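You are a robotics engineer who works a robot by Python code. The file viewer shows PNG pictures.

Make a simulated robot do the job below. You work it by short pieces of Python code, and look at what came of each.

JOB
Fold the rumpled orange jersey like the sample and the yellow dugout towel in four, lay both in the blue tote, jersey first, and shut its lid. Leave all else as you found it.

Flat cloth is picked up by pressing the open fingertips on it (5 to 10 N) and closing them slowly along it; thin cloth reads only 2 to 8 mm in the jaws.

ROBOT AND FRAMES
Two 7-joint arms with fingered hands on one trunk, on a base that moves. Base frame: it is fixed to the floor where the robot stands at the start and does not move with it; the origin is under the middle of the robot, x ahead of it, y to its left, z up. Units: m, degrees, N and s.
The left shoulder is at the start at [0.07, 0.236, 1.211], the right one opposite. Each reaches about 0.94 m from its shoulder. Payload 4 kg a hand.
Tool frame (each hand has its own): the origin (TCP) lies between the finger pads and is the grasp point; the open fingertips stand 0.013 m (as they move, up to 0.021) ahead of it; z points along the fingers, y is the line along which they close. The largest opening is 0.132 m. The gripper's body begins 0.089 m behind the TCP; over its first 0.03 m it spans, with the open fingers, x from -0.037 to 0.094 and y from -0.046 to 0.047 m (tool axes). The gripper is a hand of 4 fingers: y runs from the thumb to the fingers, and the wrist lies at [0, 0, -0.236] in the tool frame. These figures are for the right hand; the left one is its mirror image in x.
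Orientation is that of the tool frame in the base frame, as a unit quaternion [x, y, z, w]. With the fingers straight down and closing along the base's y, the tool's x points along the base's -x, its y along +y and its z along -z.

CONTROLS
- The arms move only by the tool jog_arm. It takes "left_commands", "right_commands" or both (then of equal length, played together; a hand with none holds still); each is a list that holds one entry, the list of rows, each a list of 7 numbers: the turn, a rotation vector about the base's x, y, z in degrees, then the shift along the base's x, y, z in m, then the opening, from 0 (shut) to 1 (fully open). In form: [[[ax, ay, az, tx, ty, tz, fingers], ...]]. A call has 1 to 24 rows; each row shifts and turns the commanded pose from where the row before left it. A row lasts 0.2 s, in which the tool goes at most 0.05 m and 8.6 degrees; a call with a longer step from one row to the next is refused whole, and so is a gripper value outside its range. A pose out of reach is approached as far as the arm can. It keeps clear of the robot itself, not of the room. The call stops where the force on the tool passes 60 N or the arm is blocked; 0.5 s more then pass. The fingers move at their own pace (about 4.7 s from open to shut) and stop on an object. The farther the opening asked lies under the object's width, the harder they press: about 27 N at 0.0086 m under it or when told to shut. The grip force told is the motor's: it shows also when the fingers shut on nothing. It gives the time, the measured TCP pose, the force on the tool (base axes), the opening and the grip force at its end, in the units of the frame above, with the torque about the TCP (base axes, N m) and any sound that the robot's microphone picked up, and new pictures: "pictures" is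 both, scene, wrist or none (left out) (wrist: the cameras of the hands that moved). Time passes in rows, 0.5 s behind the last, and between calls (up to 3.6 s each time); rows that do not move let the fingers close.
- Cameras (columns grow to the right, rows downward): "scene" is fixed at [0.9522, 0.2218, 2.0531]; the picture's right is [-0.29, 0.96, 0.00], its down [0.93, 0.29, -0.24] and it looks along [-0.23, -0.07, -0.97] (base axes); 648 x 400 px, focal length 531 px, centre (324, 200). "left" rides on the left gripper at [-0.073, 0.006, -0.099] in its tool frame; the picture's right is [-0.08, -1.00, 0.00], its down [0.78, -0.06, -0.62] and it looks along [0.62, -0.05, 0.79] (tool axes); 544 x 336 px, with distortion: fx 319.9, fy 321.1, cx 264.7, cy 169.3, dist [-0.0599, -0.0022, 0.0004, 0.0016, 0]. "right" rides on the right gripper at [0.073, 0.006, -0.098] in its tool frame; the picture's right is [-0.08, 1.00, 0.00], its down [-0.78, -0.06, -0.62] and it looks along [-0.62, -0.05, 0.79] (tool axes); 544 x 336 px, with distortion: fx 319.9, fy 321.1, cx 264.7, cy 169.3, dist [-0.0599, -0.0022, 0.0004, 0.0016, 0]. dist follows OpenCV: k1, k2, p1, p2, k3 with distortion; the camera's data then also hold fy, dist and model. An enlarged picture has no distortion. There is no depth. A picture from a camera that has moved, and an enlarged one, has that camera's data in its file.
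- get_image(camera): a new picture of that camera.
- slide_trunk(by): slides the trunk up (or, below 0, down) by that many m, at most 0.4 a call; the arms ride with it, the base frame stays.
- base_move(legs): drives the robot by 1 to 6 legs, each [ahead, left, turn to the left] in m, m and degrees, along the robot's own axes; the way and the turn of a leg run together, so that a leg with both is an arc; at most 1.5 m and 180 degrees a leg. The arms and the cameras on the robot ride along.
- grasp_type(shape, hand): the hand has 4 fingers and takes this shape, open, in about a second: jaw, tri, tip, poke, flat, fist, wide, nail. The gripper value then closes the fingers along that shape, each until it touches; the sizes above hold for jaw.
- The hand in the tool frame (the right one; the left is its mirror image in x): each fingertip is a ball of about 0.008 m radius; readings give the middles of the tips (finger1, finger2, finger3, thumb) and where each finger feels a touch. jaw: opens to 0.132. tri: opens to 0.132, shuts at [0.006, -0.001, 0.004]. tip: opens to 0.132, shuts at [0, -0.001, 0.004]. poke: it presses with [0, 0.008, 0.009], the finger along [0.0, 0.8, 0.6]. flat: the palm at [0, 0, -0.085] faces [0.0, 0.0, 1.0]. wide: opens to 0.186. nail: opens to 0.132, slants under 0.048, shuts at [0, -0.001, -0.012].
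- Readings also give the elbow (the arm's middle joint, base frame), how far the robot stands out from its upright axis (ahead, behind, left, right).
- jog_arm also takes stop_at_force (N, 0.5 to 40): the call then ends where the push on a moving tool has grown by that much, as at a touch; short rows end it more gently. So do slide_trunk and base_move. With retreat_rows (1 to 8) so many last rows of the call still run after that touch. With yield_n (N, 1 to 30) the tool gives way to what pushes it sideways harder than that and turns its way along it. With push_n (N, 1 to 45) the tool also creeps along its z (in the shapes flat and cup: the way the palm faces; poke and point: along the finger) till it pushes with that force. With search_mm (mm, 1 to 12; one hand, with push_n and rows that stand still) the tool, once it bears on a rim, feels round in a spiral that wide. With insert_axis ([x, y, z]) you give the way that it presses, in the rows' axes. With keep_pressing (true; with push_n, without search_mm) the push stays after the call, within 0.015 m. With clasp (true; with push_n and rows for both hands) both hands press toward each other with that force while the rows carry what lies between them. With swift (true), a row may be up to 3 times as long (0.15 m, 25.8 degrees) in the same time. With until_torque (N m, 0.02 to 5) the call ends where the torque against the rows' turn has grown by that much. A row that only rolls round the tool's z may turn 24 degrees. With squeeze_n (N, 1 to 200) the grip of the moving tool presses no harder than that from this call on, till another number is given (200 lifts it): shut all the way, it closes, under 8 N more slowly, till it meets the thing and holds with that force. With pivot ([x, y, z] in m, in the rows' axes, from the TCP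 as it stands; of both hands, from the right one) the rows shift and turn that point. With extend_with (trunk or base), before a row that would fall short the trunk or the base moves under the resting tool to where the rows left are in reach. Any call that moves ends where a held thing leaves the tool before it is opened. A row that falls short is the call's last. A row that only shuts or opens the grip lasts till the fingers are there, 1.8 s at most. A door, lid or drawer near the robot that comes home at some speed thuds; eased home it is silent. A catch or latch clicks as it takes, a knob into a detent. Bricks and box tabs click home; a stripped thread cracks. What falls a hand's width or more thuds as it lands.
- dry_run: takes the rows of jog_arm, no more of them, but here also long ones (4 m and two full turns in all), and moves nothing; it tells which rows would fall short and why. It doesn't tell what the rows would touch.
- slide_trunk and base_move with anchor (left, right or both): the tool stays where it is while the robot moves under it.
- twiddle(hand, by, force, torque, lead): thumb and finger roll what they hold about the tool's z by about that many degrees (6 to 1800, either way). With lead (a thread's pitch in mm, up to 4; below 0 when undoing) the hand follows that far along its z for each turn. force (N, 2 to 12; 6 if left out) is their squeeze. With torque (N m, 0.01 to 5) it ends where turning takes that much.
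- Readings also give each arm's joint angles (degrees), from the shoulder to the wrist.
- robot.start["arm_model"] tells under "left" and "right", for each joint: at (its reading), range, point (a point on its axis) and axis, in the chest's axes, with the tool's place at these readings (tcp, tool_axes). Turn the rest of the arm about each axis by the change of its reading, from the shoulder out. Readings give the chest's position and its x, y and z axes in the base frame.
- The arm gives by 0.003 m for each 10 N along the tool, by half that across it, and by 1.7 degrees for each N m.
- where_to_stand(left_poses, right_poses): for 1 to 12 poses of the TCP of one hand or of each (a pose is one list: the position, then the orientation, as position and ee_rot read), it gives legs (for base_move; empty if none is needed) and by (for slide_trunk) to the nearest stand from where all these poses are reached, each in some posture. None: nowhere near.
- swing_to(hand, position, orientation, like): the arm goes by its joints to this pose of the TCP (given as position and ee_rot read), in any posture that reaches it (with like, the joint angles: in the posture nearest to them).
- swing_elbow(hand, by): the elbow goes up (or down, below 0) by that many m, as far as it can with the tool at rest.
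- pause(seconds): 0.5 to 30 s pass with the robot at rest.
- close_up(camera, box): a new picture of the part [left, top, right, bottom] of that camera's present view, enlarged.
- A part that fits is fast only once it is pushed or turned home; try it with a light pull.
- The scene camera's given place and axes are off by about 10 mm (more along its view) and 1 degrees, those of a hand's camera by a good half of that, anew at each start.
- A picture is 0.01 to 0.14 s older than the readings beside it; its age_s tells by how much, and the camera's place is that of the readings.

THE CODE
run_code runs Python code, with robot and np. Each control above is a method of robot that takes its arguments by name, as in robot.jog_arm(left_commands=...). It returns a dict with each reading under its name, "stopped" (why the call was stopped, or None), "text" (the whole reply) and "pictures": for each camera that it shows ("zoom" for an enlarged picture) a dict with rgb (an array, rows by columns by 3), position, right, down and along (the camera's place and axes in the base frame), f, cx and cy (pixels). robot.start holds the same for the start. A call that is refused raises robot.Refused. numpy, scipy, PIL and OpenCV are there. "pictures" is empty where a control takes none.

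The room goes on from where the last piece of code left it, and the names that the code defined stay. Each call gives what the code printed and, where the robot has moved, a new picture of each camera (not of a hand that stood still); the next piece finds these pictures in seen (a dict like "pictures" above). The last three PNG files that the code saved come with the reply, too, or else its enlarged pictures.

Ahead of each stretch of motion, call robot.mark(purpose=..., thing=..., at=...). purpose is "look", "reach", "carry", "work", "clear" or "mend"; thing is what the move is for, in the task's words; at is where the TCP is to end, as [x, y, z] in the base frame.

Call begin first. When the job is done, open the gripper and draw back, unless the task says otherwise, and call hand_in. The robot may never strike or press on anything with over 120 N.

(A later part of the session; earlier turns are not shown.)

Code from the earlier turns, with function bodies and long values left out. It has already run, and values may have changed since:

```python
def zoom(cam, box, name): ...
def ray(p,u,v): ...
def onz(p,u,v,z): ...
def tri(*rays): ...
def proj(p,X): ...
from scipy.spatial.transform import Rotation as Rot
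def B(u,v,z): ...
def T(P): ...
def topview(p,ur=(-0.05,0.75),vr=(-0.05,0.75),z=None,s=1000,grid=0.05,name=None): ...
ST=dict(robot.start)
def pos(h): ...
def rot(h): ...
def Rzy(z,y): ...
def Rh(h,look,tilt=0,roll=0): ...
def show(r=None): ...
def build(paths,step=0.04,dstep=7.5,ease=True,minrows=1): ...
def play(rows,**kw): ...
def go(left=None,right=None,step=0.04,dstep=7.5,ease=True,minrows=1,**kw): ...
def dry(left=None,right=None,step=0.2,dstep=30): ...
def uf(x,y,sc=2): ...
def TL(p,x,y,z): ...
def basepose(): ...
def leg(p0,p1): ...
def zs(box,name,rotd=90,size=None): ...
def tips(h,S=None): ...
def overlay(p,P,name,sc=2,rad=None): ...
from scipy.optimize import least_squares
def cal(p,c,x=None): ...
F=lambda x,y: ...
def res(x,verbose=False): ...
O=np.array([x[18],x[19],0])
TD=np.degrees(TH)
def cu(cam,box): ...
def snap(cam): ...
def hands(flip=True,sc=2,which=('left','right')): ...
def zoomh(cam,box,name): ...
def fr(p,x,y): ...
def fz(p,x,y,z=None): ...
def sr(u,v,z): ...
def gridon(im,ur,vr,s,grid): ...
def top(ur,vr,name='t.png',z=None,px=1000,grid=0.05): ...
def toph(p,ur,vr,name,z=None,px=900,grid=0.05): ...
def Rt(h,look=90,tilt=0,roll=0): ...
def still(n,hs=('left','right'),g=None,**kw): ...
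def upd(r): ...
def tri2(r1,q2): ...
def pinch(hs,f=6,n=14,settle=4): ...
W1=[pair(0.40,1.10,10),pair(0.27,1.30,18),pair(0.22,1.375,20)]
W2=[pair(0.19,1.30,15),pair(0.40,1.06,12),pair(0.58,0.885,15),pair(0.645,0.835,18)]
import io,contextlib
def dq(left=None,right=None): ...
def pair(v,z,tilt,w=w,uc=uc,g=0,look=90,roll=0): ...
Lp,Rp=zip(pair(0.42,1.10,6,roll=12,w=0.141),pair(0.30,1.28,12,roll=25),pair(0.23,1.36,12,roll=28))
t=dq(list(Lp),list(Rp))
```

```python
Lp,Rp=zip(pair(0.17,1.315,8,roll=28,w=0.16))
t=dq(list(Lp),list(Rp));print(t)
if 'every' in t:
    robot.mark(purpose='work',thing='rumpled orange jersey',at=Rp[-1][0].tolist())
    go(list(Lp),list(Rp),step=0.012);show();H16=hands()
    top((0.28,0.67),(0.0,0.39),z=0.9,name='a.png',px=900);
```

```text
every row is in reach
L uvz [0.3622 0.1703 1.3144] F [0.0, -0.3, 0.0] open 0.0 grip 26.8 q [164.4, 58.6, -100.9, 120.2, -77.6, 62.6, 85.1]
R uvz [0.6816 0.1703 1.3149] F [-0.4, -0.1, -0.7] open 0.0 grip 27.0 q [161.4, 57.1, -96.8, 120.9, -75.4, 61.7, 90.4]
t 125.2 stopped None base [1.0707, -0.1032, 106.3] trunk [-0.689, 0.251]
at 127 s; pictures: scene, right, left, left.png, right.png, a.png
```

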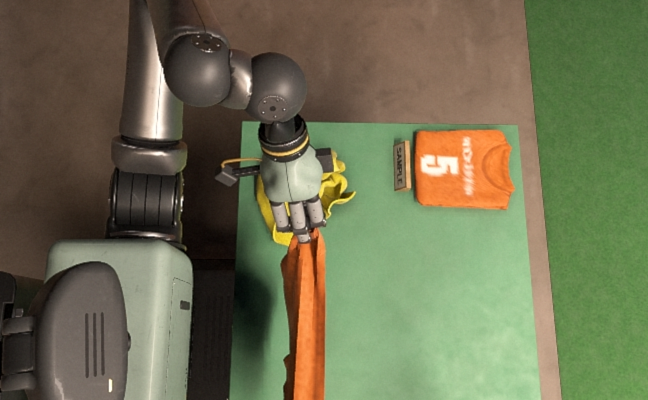

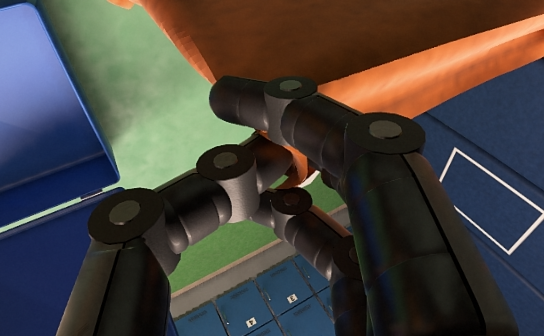

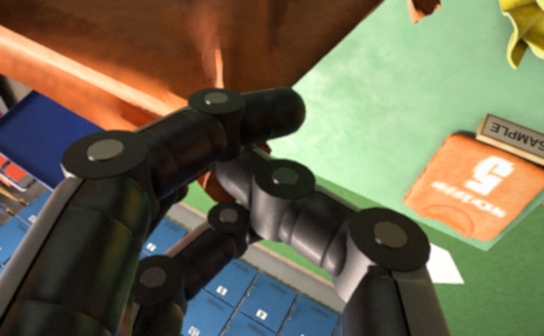

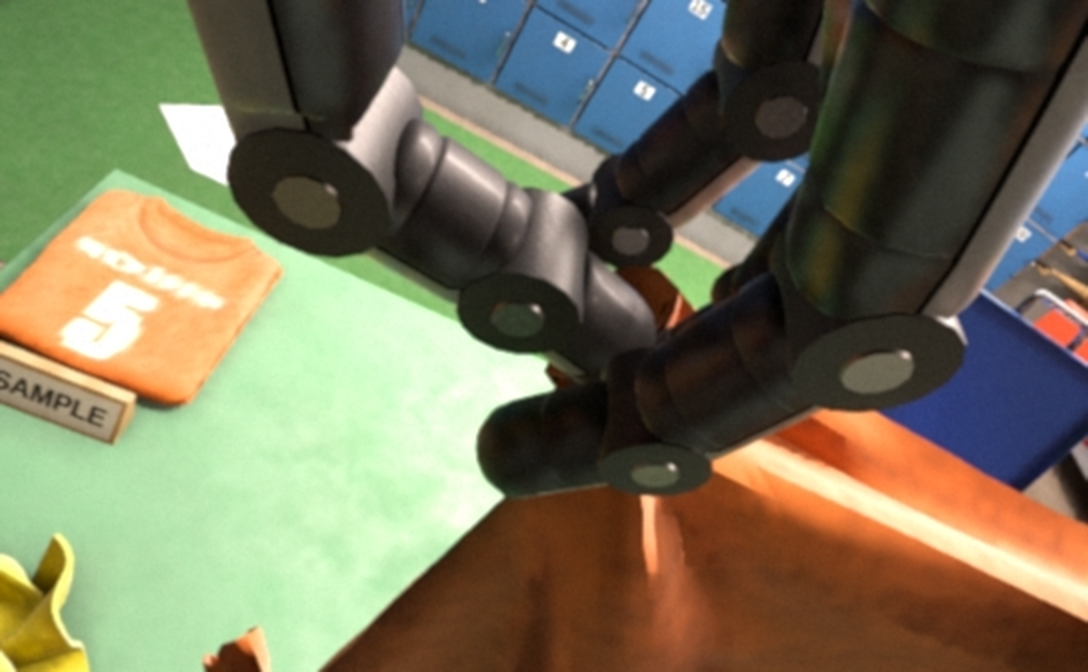

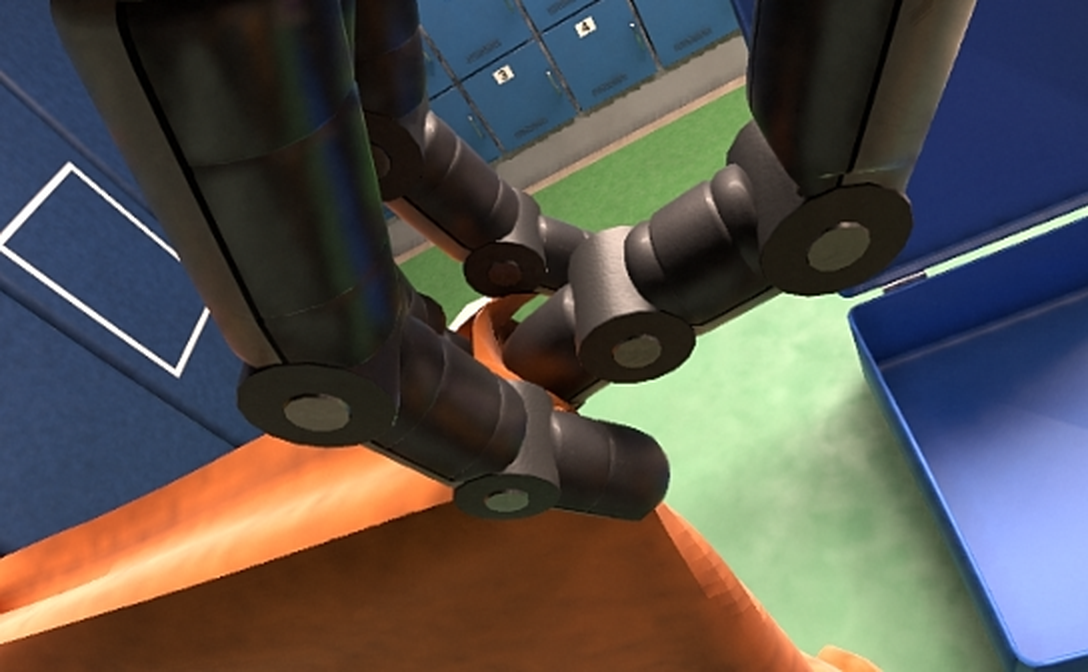

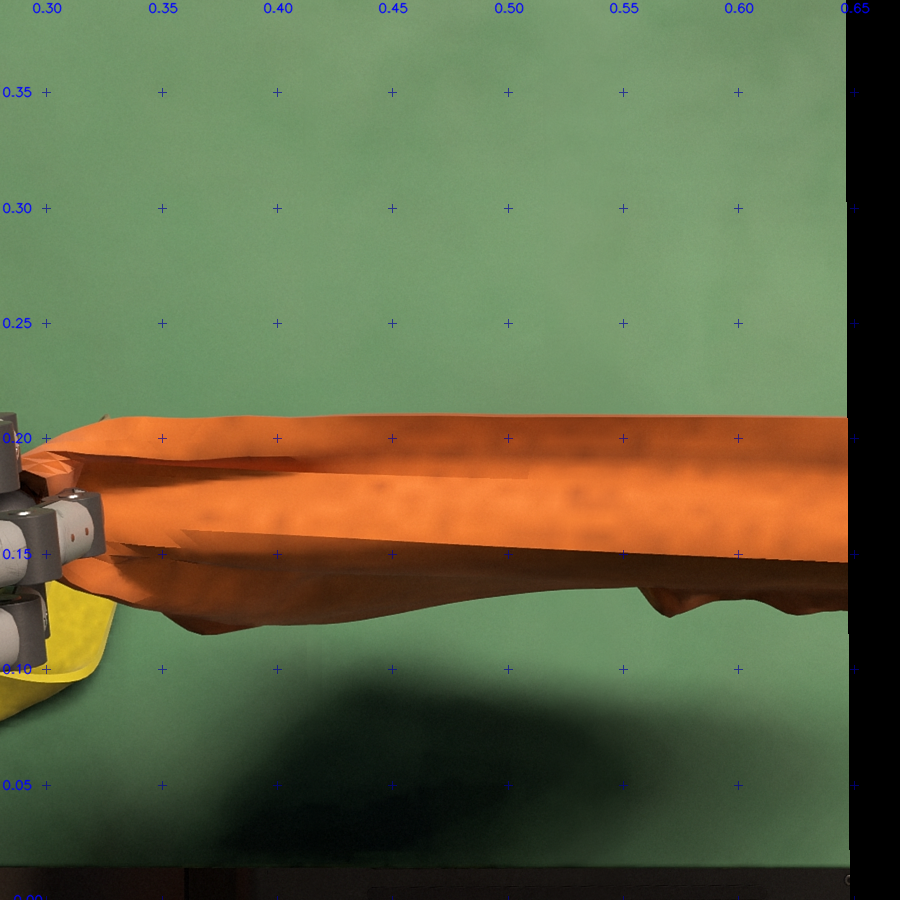

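```python
Lp,Rp=zip(pair(0.21,1.255,8,roll=27,w=0.162),pair(0.41,1.055,12,roll=20,w=0.161),pair(0.575,0.895,17,roll=15,w=0.159),pair(0.648,0.832,20,roll=12,w=0.158))
t=dq(list(Lp),list(Rp));print(t)
if 'every' in t:
    robot.mark(purpose='work',thing='rumpled orange jersey',at=Rp[-1][0].tolist())
    go(list(Lp),list(Rp),step=0.03);show();H17=hands()
    top((0.15,0.70),(0.05,0.70),name='a.png',px=1000);
```

```text
every row is in reach
L uvz [0.3642 0.6486 0.8313] F [0.7, -0.1, 0.4] open 0.0 grip 26.9 q [91.0, 10.3, -127.2, 37.6, -40.1, 25.4, 47.1]
R uvz [0.6797 0.6488 0.8315] F [-0.3, -0.1, 0.1] open 0.0 grip 26.8 q [91.8, 9.4, -128.8, 39.2, -39.0, 24.9, 50.1]
t 132.0 stopped None base [1.0707, -0.1032, 106.3] trunk [-0.689, 0.251]
at 132 s; pictures: scene, right, left, left.png, right.png, a.png
```

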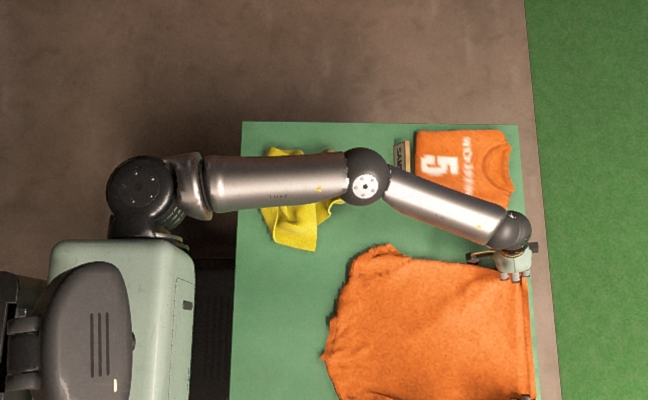

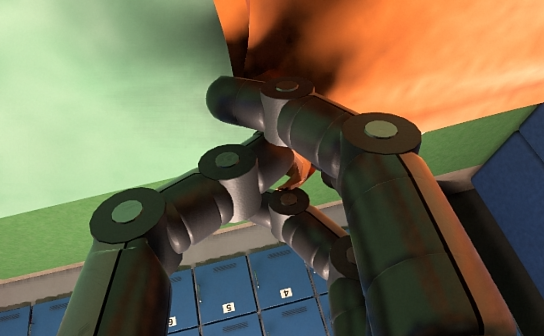

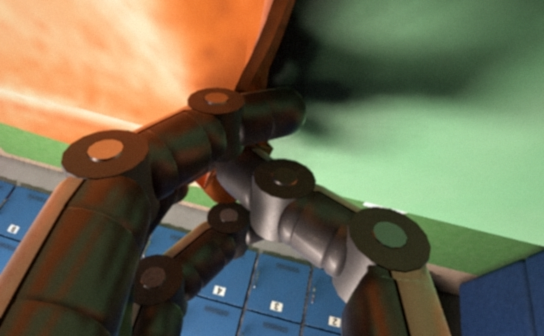

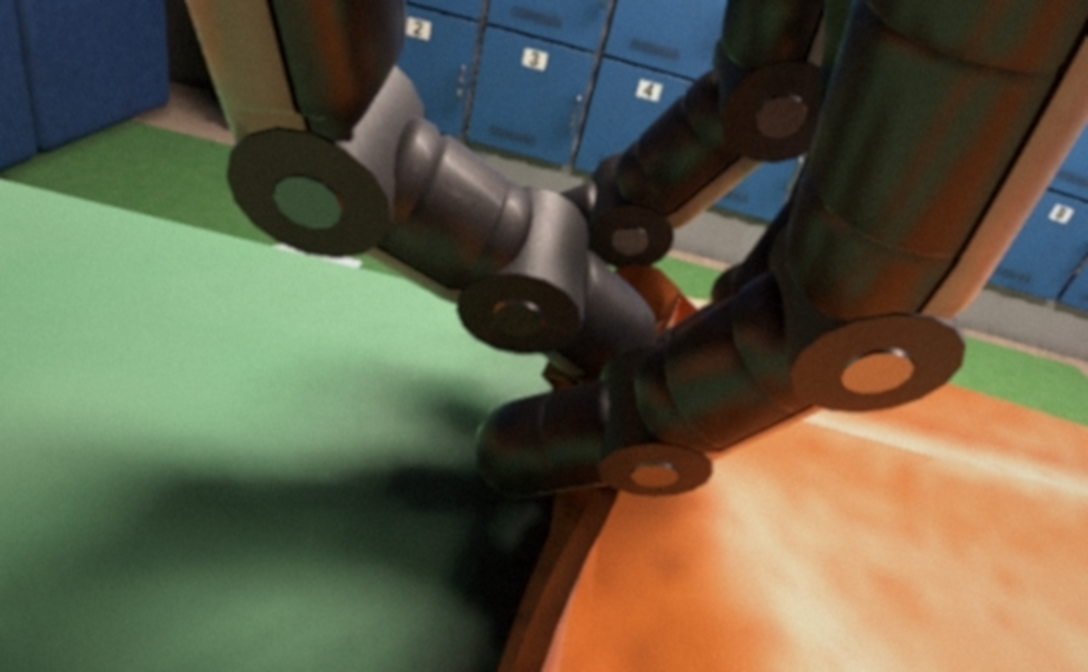

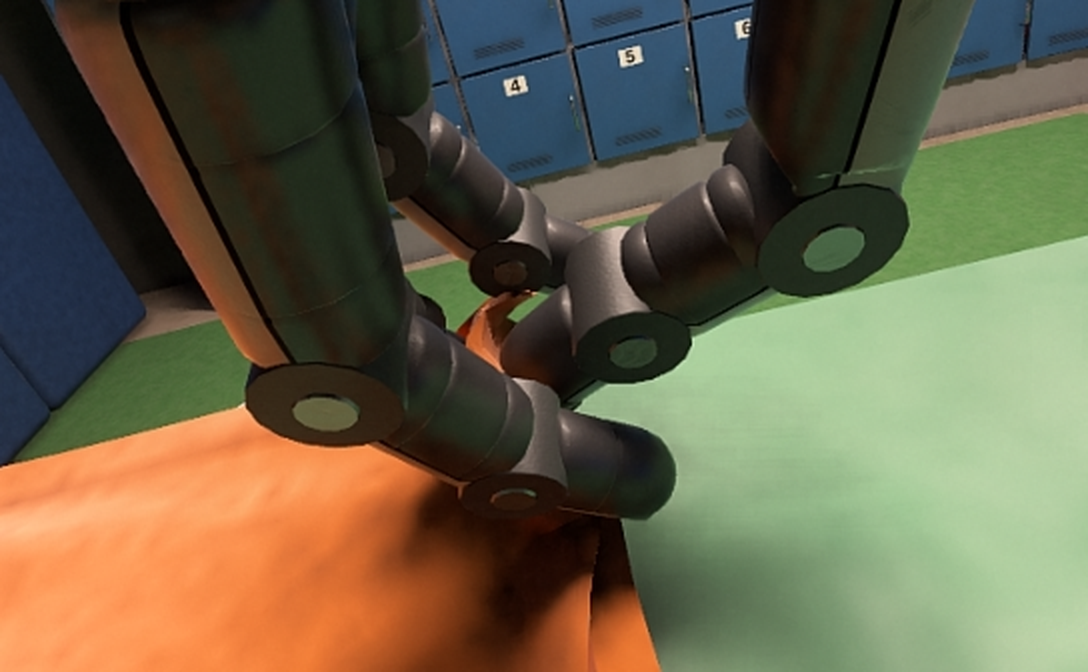

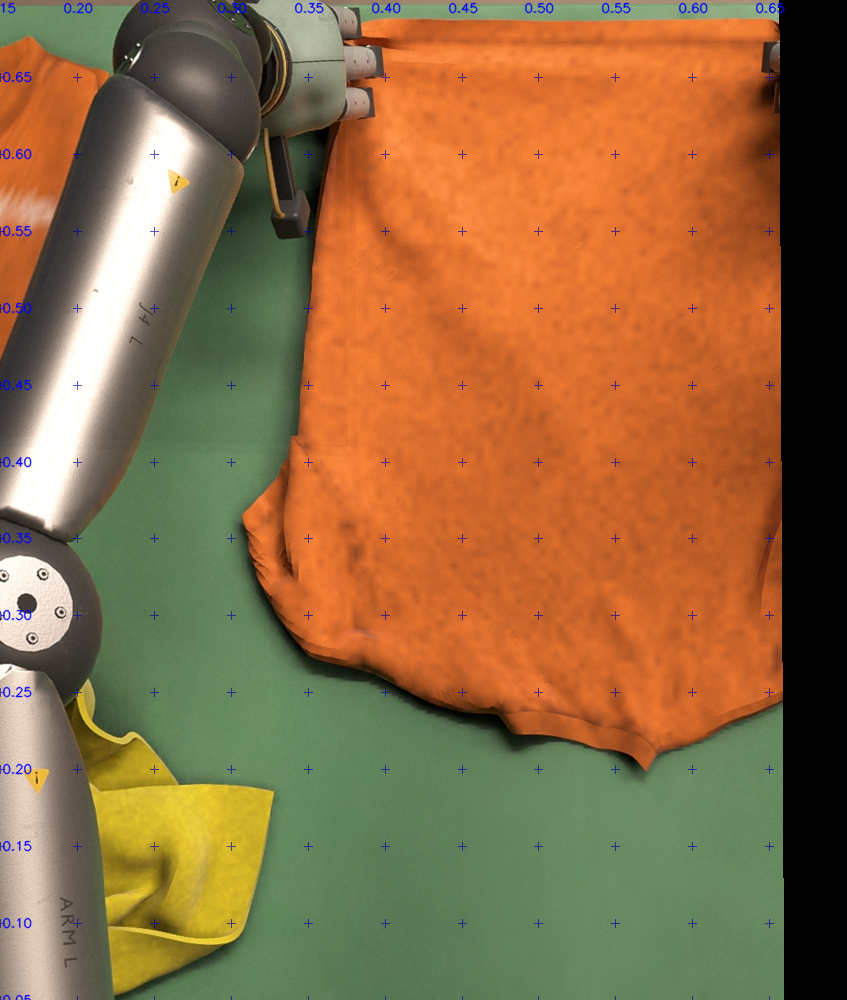

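```python
robot.mark(purpose='clear',thing='rumpled orange jersey',at=B(0.70,0.645,0.89).tolist())
go([(B(0.36,0.648,0.83),None,0.33)],[(B(0.684,0.648,0.83),None,0.33)],minrows=8,ease=False)
Lp=[(B(0.345,0.64,0.89),None,0.4),(B(0.255,0.33,0.96),Rt('left',50,0),0.65)]
Rp=[(B(0.695,0.64,0.89),None,0.4),(B(0.70,0.27,1.0),Rt('right',95,0),0.75)]
robot.mark(purpose='reach',thing='rumpled orange jersey',at=Lp[-1][0].tolist())
go(Lp,Rp);show();H18=hands()
top((0.15,0.70),(0.15,0.70),name='a.png',px=1000);
```

```text
L uvz [0.2544 0.3297 0.961 ] F [0.0, 0.0, 0.3] open 0.0828 grip 0.0 q [124.9, 47.3, -125.1, 113.2, -73.4, 17.6, 20.7]
R uvz [0.7002 0.269  1.0003] F [0.1, -0.1, -0.2] open 0.0972 grip 0.1 q [129.1, 37.9, -116.7, 126.8, -70.8, 22.8, 81.2]
t 141.5 stopped None base [1.0707, -0.1032, 106.3] trunk [-0.689, 0.251]
at 142 s; pictures: scene, right, left, left.png, right.png, a.png
```

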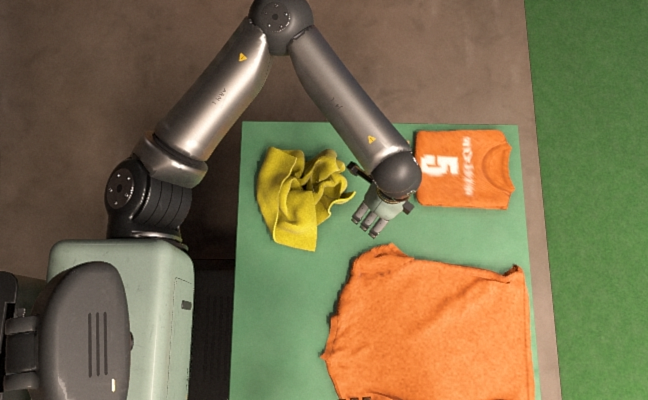

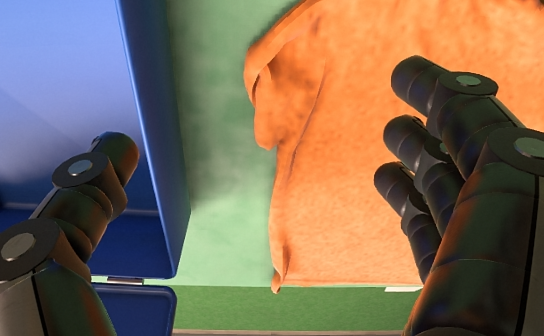

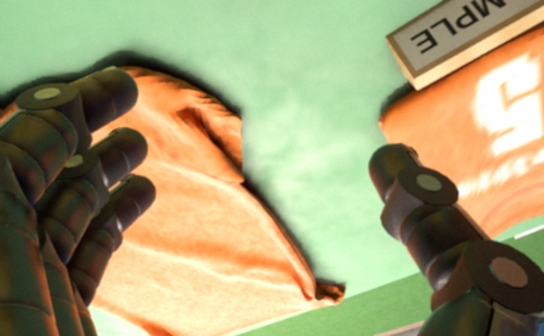

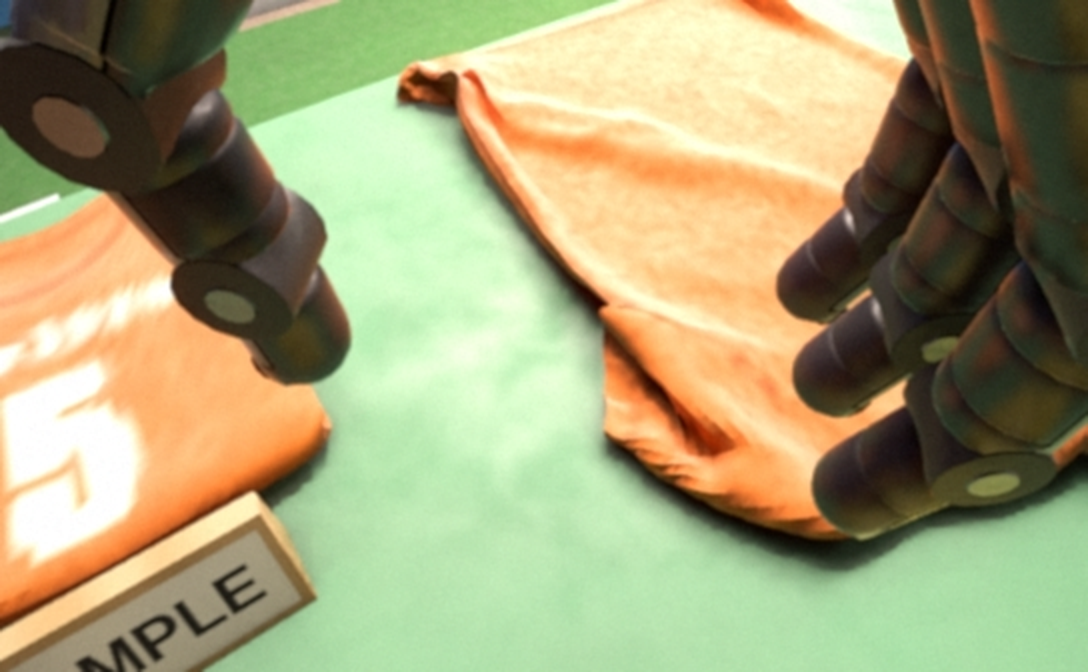

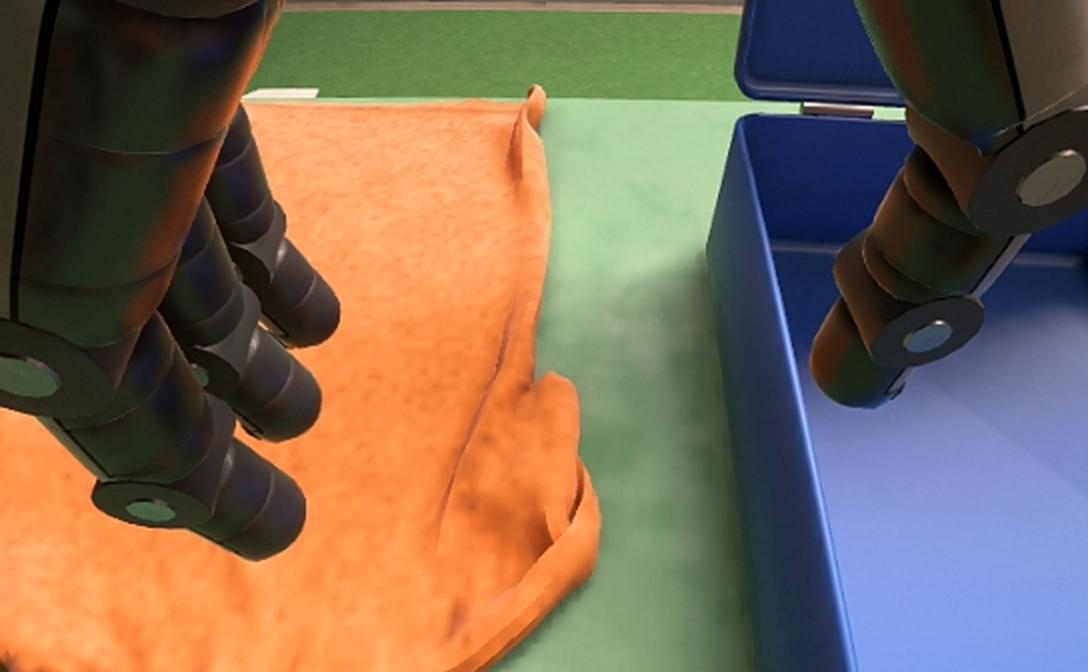

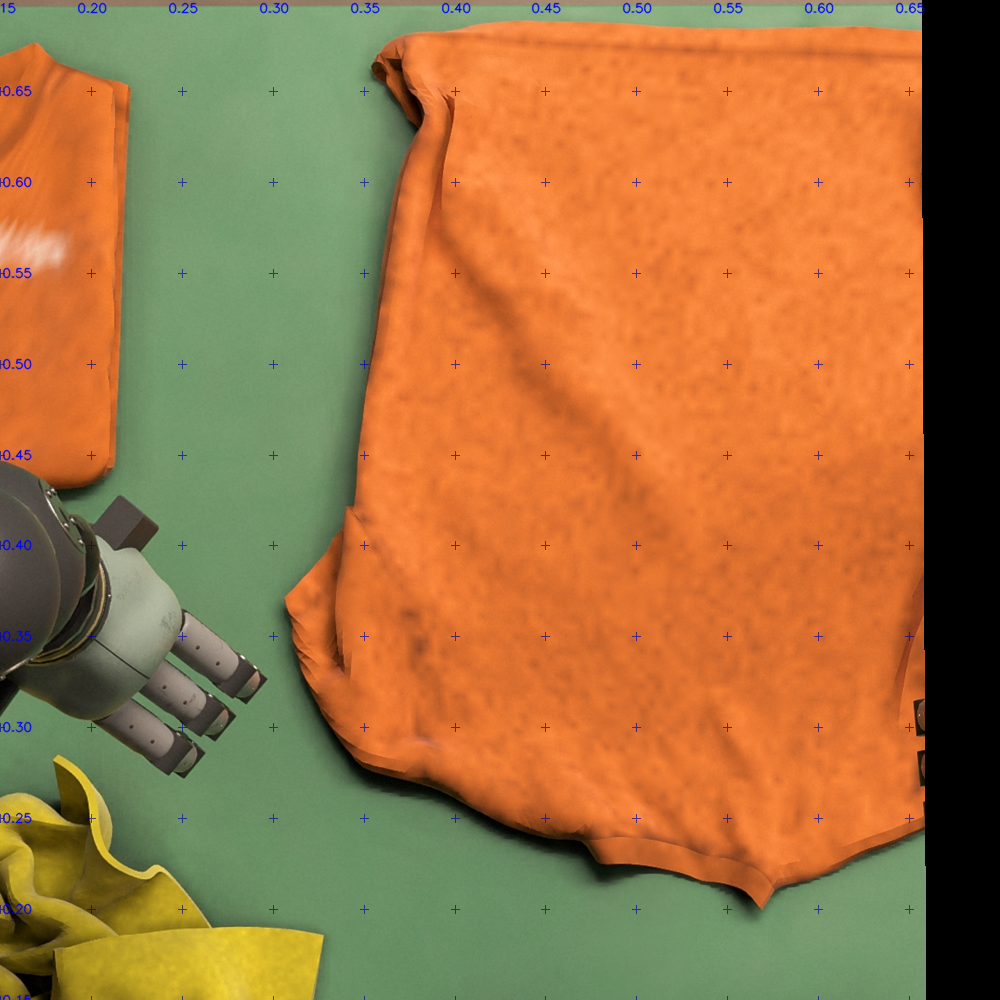

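```python
L18,R18=H18['left'],H18['right']
toph(R18,(0.52,0.86),(0.2,0.72),'a.png',z=0.812,px=900);
zr=zoomh('right',[330,340,730,672],'b.png')
top((0.28,0.60),(0.17,0.45),z=0.812,name='c.png',px=1000);
for q in((536,87),(549,230),(533,375),(555,372),(580,400),(600,520),(590,575),(480,670)): print(q,fz(R18,*q,0.812))
```

```text
(536, 87) [0.6723 0.6977 0.812 ]
(549, 230) [0.6875 0.5179 0.812 ]
(533, 375) [0.6814 0.4    0.812 ]
(555, 372) [0.6935 0.4022 0.812 ]
(580, 400) [0.7072 0.3841 0.812 ]
(600, 520) [0.7163 0.3171 0.812 ]
(590, 575) [0.7112 0.2912 0.812 ]
(480, 670) [0.6653 0.2512 0.812 ]
at 142 s; pictures: a.png, b.png, c.png
```

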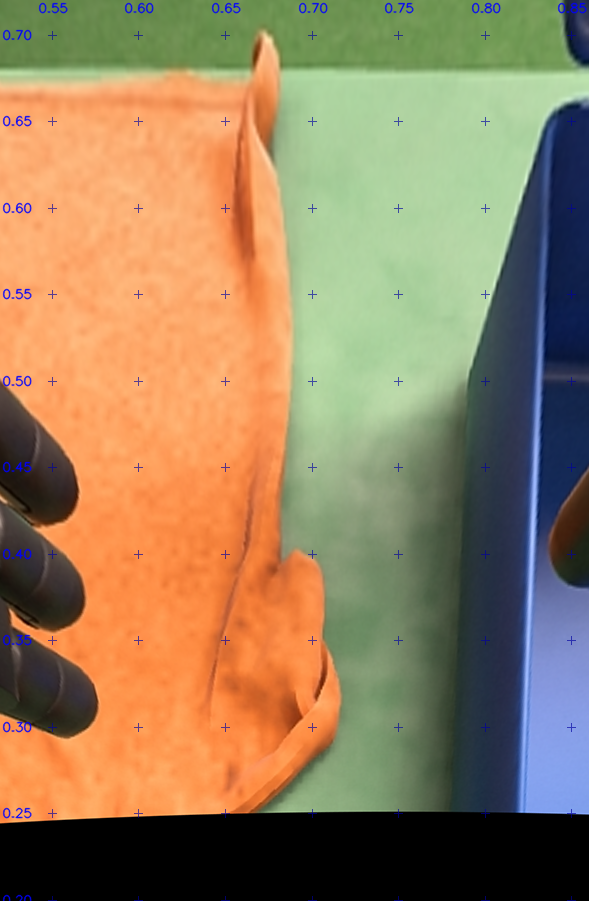

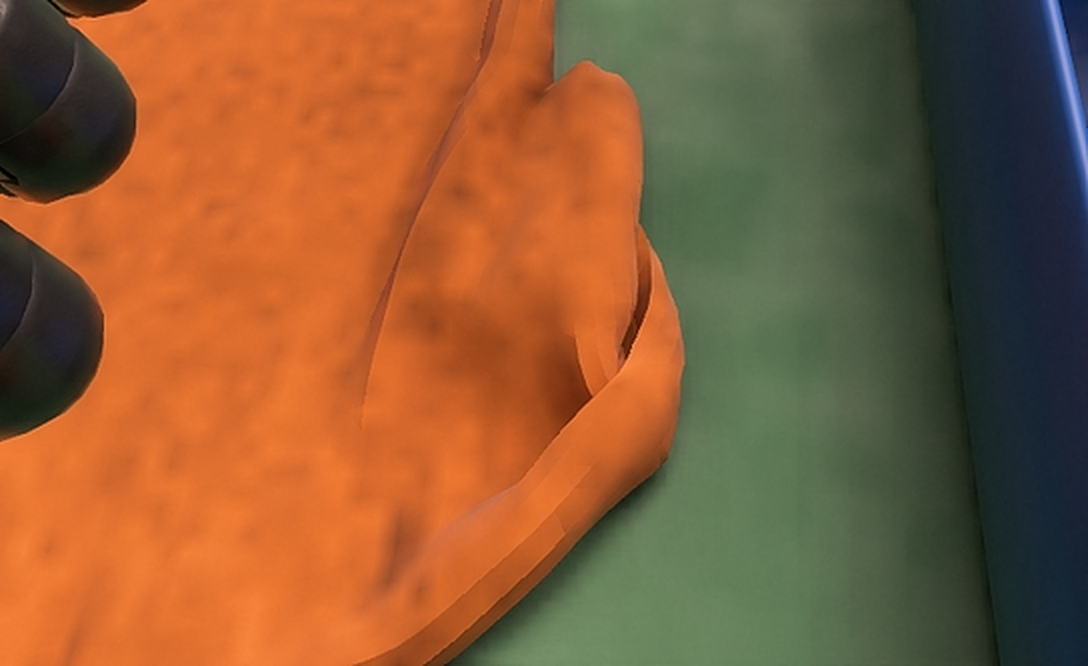

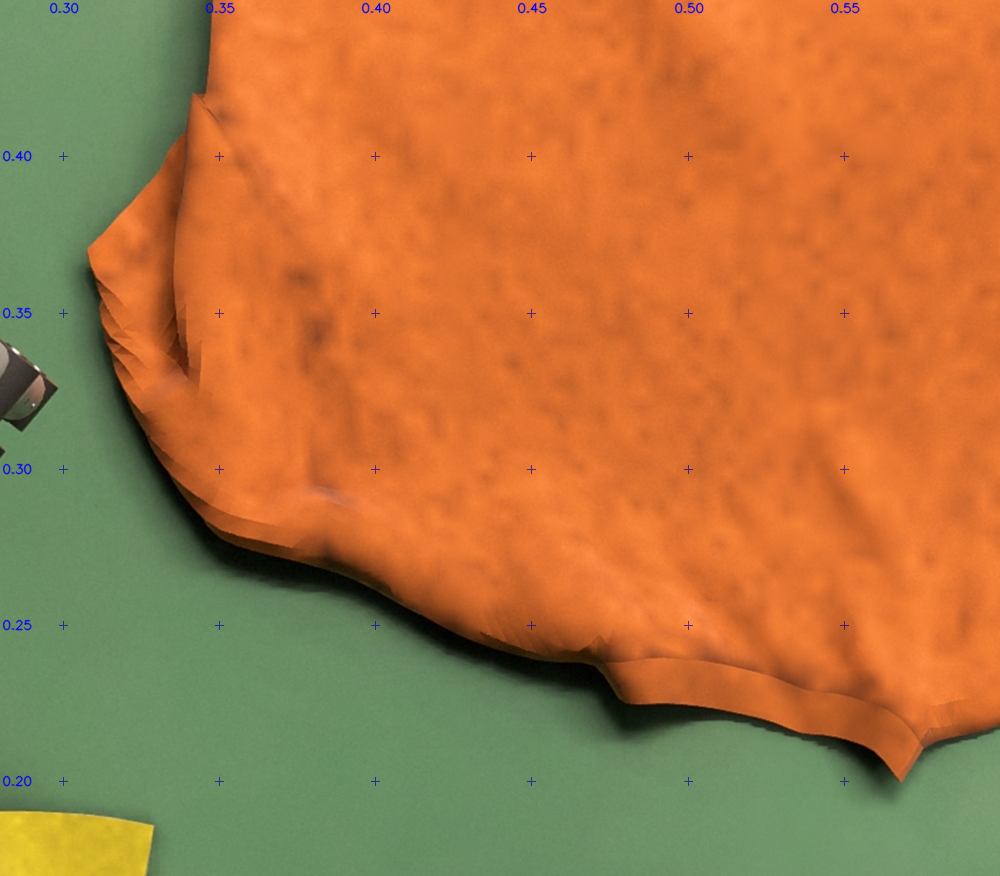

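```python
p0=basepose();lg=leg(p0,(0.65,-0.11,133));print(lg)
robot.mark(purpose='reach',thing='orange jersey, left side',at=B(0.47,0.31,1.0).tolist())
r=upd(robot.base_move(legs=[lg]));show();print(basepose(),T(ST['right_elbow']))
Lp=[(B(0.25,0.24,0.94),Rt('left',80,0),0.55),(B(0.315,0.335,0.885),Rt('left',105,0),0.42)]
Rp=[(B(0.43,0.5,0.98),Rt('right',200,0),0.55),(B(0.372,0.655,0.885),Rt('right',270,-6,6),0.42)]
print(dq(Lp+[(B(0.32,0.345,0.82),None,None),(B(0.43,0.33,0.92),None,None),(B(0.57,0.325,0.835),None,None)],Rp+[(B(0.372,0.658,0.82),None,None),(B(0.42,0.658,0.87),None,None),(B(0.48,0.658,0.835),None,None)]))
```

```text
[0.004519491709664515, -0.1271438096426578, 42.95199926065794]
L uvz [0.1108 0.0568 0.9609] F [-0.3, 0.0, 0.2] open 0.0828 grip 0.1 q [124.9, 47.4, -125.1, 113.2, -73.4, 17.6, 20.8]
R uvz [0.4767 0.3183 1.0002] F [0.7, 0.0, -0.1] open 0.0972 grip 0.1 q [129.0, 37.8, -116.7, 126.5, -70.9, 22.9, 81.1]
t 144.0 stopped None base [1.1598, -0.0251, 149.8] trunk [-0.689, 0.251]
(np.float64(0.6434893101521441), np.float64(-0.1096264378470059), np.float64(133.5480007393421)) [0.74644729 0.40721231 1.382     ]
left hand would fall short: row 15, 16 (row 15: joint 2, 5 at its end (1 is at the shoulder); short by 0.03 m and 0.0 degrees; no clear posture reache | right hand would fall short: row 9, 10, 11, 12, 13 (row 9: joint 3 at its end (1 is at the shoulder); short by 0.027 m and 10.0 degrees; another postu
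at 144 s; pictures: scene, right, left
```

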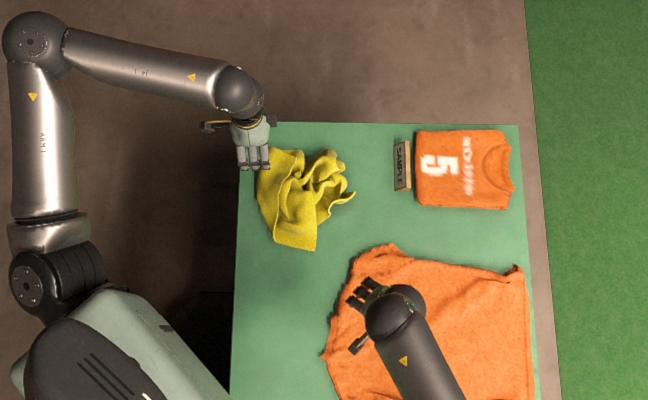

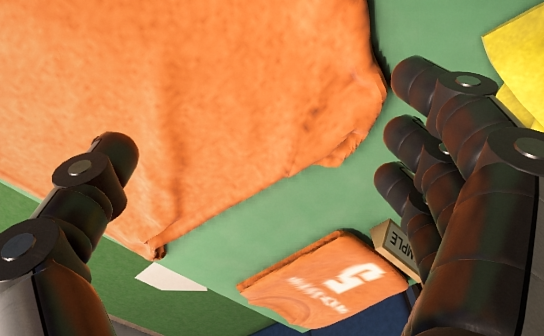

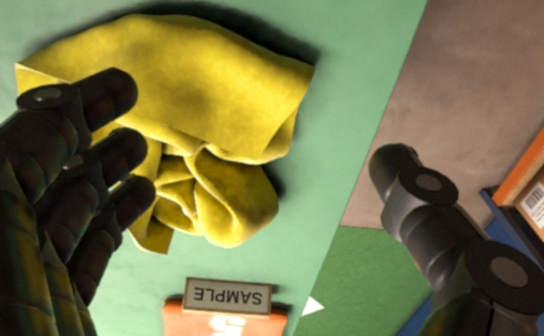

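```python
AM=robot.start['arm_model']
def fk(h,q):
    m=AM[h];R_=np.eye(3);t=np.zeros(3);pts=[]
    for i in range(7):
        a=np.array(m['axis'][i]);p=np.array(m['point'][i]);pts.append(R_@p+t)
        Ri=Rot.from_rotvec(a/np.linalg.norm(a)*np.radians(q[i]-m['at'][i])).as_matrix()
        t=t+R_@(p-Ri@p);R_=R_@Ri
    return R_@np.array(m['tcp'])+t,R_@np.array(m['tool_axes']).T,np.array(pts)
def chest(bp=None,dz=0):
    bp=basepose() if bp is None else bp
    return B(bp[0],bp[1],ST['chest position'][2]+dz),Rot.from_euler('z',bp[2]+TD,degrees=True).as_matrix()
def ik(h,P,Rq,bp=None,dz=0,q0=None,margin=3):
    c,M=chest(bp,dz);Pl=M.T@(np.array(P)-c);Rl=M.T@Rq.as_matrix();rg=np.array(AM[h]['range'],float)
    q0=np.array(ST[h+'_joint angles'] if q0 is None else q0,float)
    def f(q):
        p,R_,_=fk(h,q);return np.r_[(p-Pl)*1000,Rot.from_matrix(R_@Rl.T).as_rotvec(degrees=True)*3,(q-q0)*0.003]
    s=least_squares(f,np.clip(q0,rg[:,0]+margin+.1,rg[:,1]-margin-.1),bounds=(rg[:,0]+margin,rg[:,1]-margin),max_nfev=60)
    e=f(s.x);pts=fk(h,s.x)[2]
    return s.x,np.linalg.norm(e[:3]),np.linalg.norm(e[3:6])/3,np.array([T(c+M@p) for p in pts])
for h in('left','right'):
    p,R_,_=fk(h,ST[h+'_joint angles']);c,M=chest();print(c+M@p-pos(h),np.degrees((Rot.from_matrix(M@R_)*rot(h).inv()).magnitude()))
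def Rl(h,look,lean=0,toward=0):
    """hand with camera heading `look`, fingers leaning by `lean` toward table heading `toward`"""
    a=np.radians(toward+TD);ax=np.array([np.sin(a),-np.cos(a),0])
    return Rot.from_rotvec(ax*np.radians(lean))*Rt(h,look)
print(T(O+Rl('left',90,20,0).apply([0,0,1])))
for lean,tw in((0,0),(10,30),(20,30),(20,0),(20,60),(30,30)):
    q,e,a,pts=ik('left',B(0.575,0.325,0.835),Rl('left',90,lean,tw));print('L',lean,tw,q.round(),round(e,1),round(a,1),pts[3].round(2),pts[5].round(2))
for lean in(0,5,10,15):
    q,e,a,pts=ik('right',B(0.372,0.658,0.82),Rl('right',270,lean,130),q0=[95,5,-125,50,-60,25,-70]);print('R',lean,q.round(),round(e,1),round(a,1),pts[3].round(2))
q,e,a,pts=ik('right',B(0.48,0.658,0.835),Rl('right',270,15,160),q0=[95,5,-125,50,-60,25,-70]);print('R',q.round(),round(e,1),round(a,1),pts[3].round(2))
```

```text
[ 0.00098434 -0.00417591  0.00394476] 0.32833178003998137
[ 0.00157268 -0.00443091  0.00308251] 0.46443792568668285
[ 3.42020143e-01 -1.34919382e-17 -9.39692621e-01]
L 0 0 [ 80. -20. -92.  76. -81.  -9.  51.] 12.6 7.8 [0.32 0.1  1.16] [0.54 0.3  1.07]
L 10 30 [ 79. -20. -91.  74. -80.  -9.  49.] 0.4 0.2 [0.32 0.1  1.15] [0.54 0.3  1.07]
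L 20 30 [  89.  -13. -104.   87.  -56.    1.   56.] 0.0 0.0 [0.28 0.09 1.2 ] [0.5  0.28 1.06]
L 20 0 [  90.  -17. -105.   75.  -59.   17.   52.] 0.0 0.0 [0.3 0.1 1.2] [0.49 0.33 1.06]
L 20 60 [  92.  -15. -107.   93.  -56.  -10.   63.] 0.0 0.0 [0.29 0.1  1.22] [0.53 0.26 1.06]
L 30 30 [  86.   -5. -104.   93.  -46.   -1.   52.] 0.0 0.0 [0.23 0.07 1.18] [0.47 0.27 1.04]
R 0 [  88.    9. -144.   19.  -56.   47. -108.] 7.5 4.5 [0.56 0.38 1.17]
R 5 [  87.    9. -144.   19.  -55.   46. -107.] 1.2 0.7 [0.56 0.38 1.17]
R 10 [  93.   18. -134.   38.  -52.   29. -103.] 0.0 0.0 [0.6  0.41 1.21]
R 15 [  97.   24. -134.   52.  -46.   20.  -98.] 0.0 0.0 [0.63 0.42 1.23]
R [ 103.   44. -133.   69.  -46.   20. -105.] 0.0 0.0 [0.75 0.45 1.25]
at 144 s; pictures: none, as the robot has not moved
```

```python
for bp in((0.60,-0.10,133),(0.58,-0.11,128),(0.60,-0.11,140)):
    print(bp)
    for h,P,Rq,q0 in(('right',B(0.372,0.658,0.82),Rl('right',270,2,90),[95,5,-125,50,-60,25,-70]),('right',B(0.48,0.658,0.835),Rl('right',270,15,170),[95,5,-125,50,-60,25,-70]),('left',B(0.32,0.345,0.82),Rl('left',105),[100,10,-120,70,-60,20,50]),('left',B(0.575,0.325,0.835),Rl('left',90,20,20),[100,10,-120,70,-60,20,50])):
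        q,e,a,pts=ik(h,P,Rq,bp,q0=q0);print(' ',h,q.round(),round(e,1),round(a,1),pts[3].round(2),pts[5].round(2))
```

```text
(0.6, -0.1, 133)
  right [  93.   15. -144.   34.  -56.   42. -105.] 0.0 0.0 [0.55 0.41 1.2 ] [0.37 0.65 1.06]
  right [ 101.   52. -125.   72.  -52.   18. -112.] 0.0 0.0 [0.76 0.46 1.24] [0.54 0.65 1.06]
  left [  95.  -10. -114.   69.  -68.   13.   53.] 0.0 0.0 [0.22 0.1  1.23] [0.32 0.35 1.06]
  left [  87.  -17. -102.   84.  -59.    2.   58.] 0.0 0.0 [0.26 0.11 1.19] [0.5  0.3  1.06]
(0.58, -0.11, 128)
  right [  88.    7. -144.   20.  -59.   46. -113.] 2.6 1.6 [0.53 0.37 1.17] [0.38 0.64 1.06]
  right [ 103.   42. -135.   67.  -44.   26. -108.] 0.0 0.0 [0.73 0.43 1.25] [0.54 0.65 1.06]
  left [  95.   -6. -113.   73.  -69.   11.   57.] 0.0 0.0 [0.19 0.11 1.23] [0.32 0.35 1.06]
  left [  90.  -16. -105.   85.  -54.    4.   64.] 0.0 0.0 [0.25 0.13 1.21] [0.5  0.3  1.06]
(0.6, -0.11, 140)
  right [  97.   29. -140.   45.  -57.   34. -106.] 0.0 0.0 [0.56 0.43 1.22] [0.37 0.65 1.06]
  right [ 103.   63. -126.   75.  -53.   16. -114.] 0.0 0.0 [0.76 0.46 1.23] [0.54 0.65 1.06]
  left [ 84. -20. -98.  50. -81.   0.  35.] 1.3 0.8 [0.25 0.07 1.17] [0.32 0.34 1.06]
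  left [ 74. -20. -90.  77. -69.  -8.  43.] 7.4 4.2 [0.26 0.06 1.12] [0.48 0.28 1.05]
at 144 s; pictures: none, as the robot has not moved
```

```python
robot.mark(purpose='reach',thing='orange jersey, left side',at=B(0.372,0.655,0.885).tolist())
r=upd(robot.base_move(legs=[leg(basepose(),(0.598,-0.098,133.5))]));print(basepose())
Lp=[(B(0.20,0.20,0.95),Rt('left',95,0),0.55),(B(0.312,0.33,0.89),Rt('left',105,0),0.42)]
Rp=[(B(0.41,0.52,0.97),Rt('right',205,0),0.55),(B(0.372,0.66,0.885),Rl('right',270,2,90),0.40)]
t=dq(Lp+[(B(0.32,0.345,0.82),None,None),(B(0.43,0.33,0.92),Rl('left',95,10,20),None),(B(0.575,0.325,0.835),Rl('left',90,20,20),None)],Rp+[(B(0.372,0.658,0.82),None,None),(B(0.42,0.658,0.87),Rl('right',270,8,170),None),(B(0.48,0.658,0.835),Rl('right',270,15,170),None)]);print(t)
t2=dq(Lp,Rp);print(t2)
if 'every' in t2:
    go(Lp,Rp,dstep=8.3);show();H19=hands()
```

```text
(np.float64(0.6065111096481179), np.float64(-0.09426373341438653), np.float64(133.64800073934208))
every row is in reach
every row is in reach
L uvz [0.3131 0.33   0.8907] F [0.1, 0.2, 0.2] open 0.0556 grip 0.0 q [106.3, -5.5, -113.1, 81.9, -67.8, 18.9, 59.2]
R uvz [0.3727 0.6606 0.8853] F [0.2, 0.1, 0.1] open 0.0532 grip 0.0 q [101.0, 20.0, -135.1, 41.4, -67.2, 35.4, -111.0]
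t 150.0 stopped None base [1.1202, -0.0208, 149.9] trunk [-0.689, 0.251]
at 150 s; pictures: scene, right, left, left.png, right.png
```

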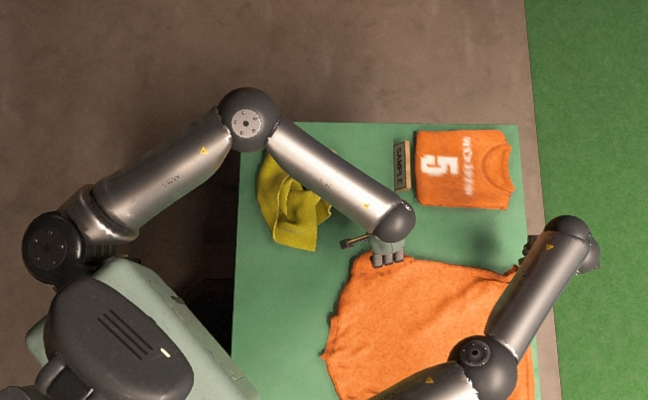

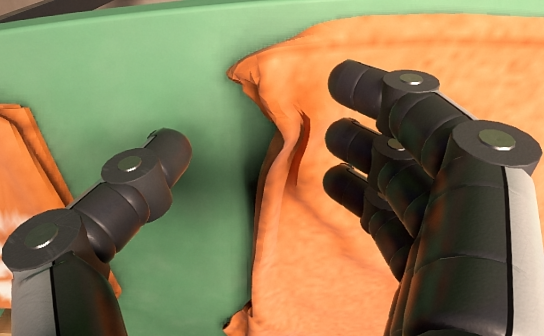

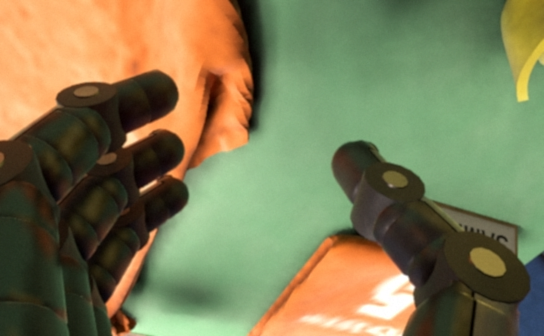

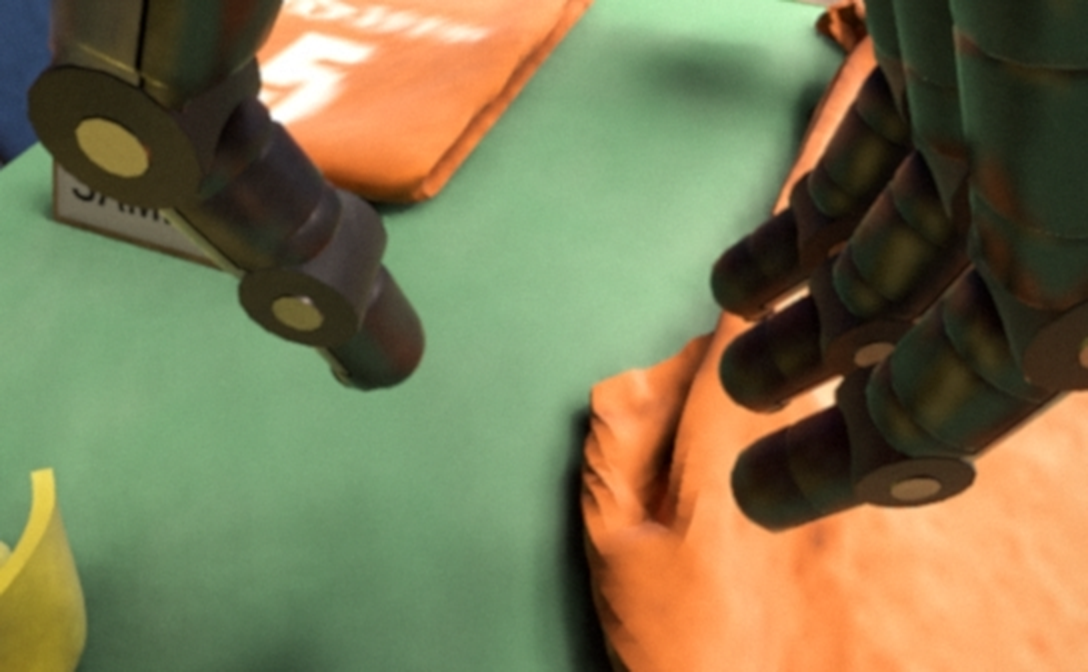

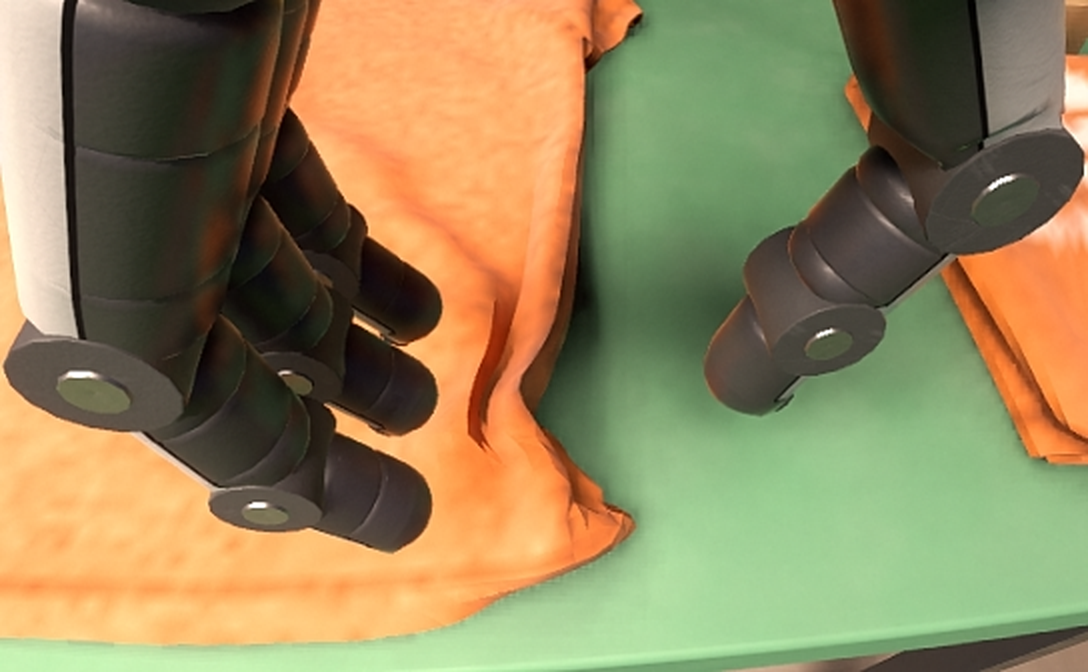

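```python
L19,R19=H19['left'],H19['right']
print(fz(L19,592,388,0.812),fz(L19,585,490,0.812),fz(L19,665,520,0.812),fz(R19,633,522,0.815),fz(R19,530,410,0.815))
robot.mark(purpose='reach',thing='orange jersey, left side',at=B(0.314,0.352,0.82).tolist())
go([(B(0.3135,0.351,0.8215),Rt('left',103),0.29)],[(B(0.371,0.657,0.8215),Rl('right',270,1,90),0.36)],step=0.02);show()
pinch(('left','right'),n=10,settle=2)
robot.mark(purpose='work',thing='orange jersey, left side',at=B(0.32,0.325,0.90).tolist())
go([(B(0.285,0.332,0.85),None,0),(B(0.325,0.322,0.905),Rl('left',95,5,20),0)],[(B(0.365,0.657,0.84),None,0),(B(0.385,0.657,0.865),Rl('right',270,5,170),0)],step=0.018);show()
H20=hands()
```

```text
[0.3064 0.3721 0.812 ] [0.3151 0.3379 0.812 ] [0.3391 0.3366 0.812 ] [0.3544 0.6661 0.815 ] [0.3815 0.6282 0.815 ]
L uvz [0.3128 0.3513 0.8216] F [0.5, 0.1, 1.4] open 0.0396 grip 0.1 q [98.5, -10.4, -118.2, 71.7, -63.6, 16.8, 53.7]
R uvz [0.3706 0.6571 0.8211] F [0.1, 0.1, 0.2] open 0.0478 grip 0.1 q [93.6, 17.9, -135.8, 36.3, -62.0, 35.6, -109.6]
t 151.5 stopped None base [1.1202, -0.0208, 149.9] trunk [-0.689, 0.251]
L uvz [0.3121 0.3511 0.8199] F [-1.1, -1.2, 7.9] open 0.0008 grip 26.6 q [98.2, -10.5, -118.4, 71.2, -63.5, 16.8, 53.4]
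R uvz [0.3703 0.6561 0.8168] F [-0.7, -0.5, 6.8] open 0.004 grip 26.9 q [92.9, 17.5, -136.2, 35.4, -61.4, 36.1, -109.5]
t 156.8 stopped None base [1.1202, -0.0208, 149.9] trunk [-0.689, 0.251]
left [[-0.0231, -0.0039, 0.0002], [-0.0001, 0.0122, 0.0051], [0.0235, -0.0043, -0.001], [-0.0003, 0.0031, -0.0029]] None
right [[0.0228, -0.0019, 0.0001], [0.0003, 0.0142, 0.0045], [-0.023, -0.0014, -0.0004], [0.0001, -0.0018, -0.0016]] None
STOPPED stopped in row 8 (left hand): the held thing left the tool; the commanded pose is now the measured one
L uvz [0.3254 0.322  0.9027] F [-0.3, -0.3, 0.3] open 0.0 grip 27.4 q [106.4, -1.2, -110.6, 86.6, -65.5, 19.5, 50.4]
R uvz [0.386  0.6577 0.8619] F [0.3, -0.4, -0.1] open 0.0 grip 27.0 q [98.6, 29.2, -124.2, 49.1, -66.0, 26.2, -112.3]
t 159.2 stopped stopped in row 8 (left hand): the held thing left the tool; the commanded pose is now the measured one base [1.1202, -0.0208, 149.9] trunk [-0.689, 0.251]
at 160 s; pictures: scene, right, left, left.png, right.png
```

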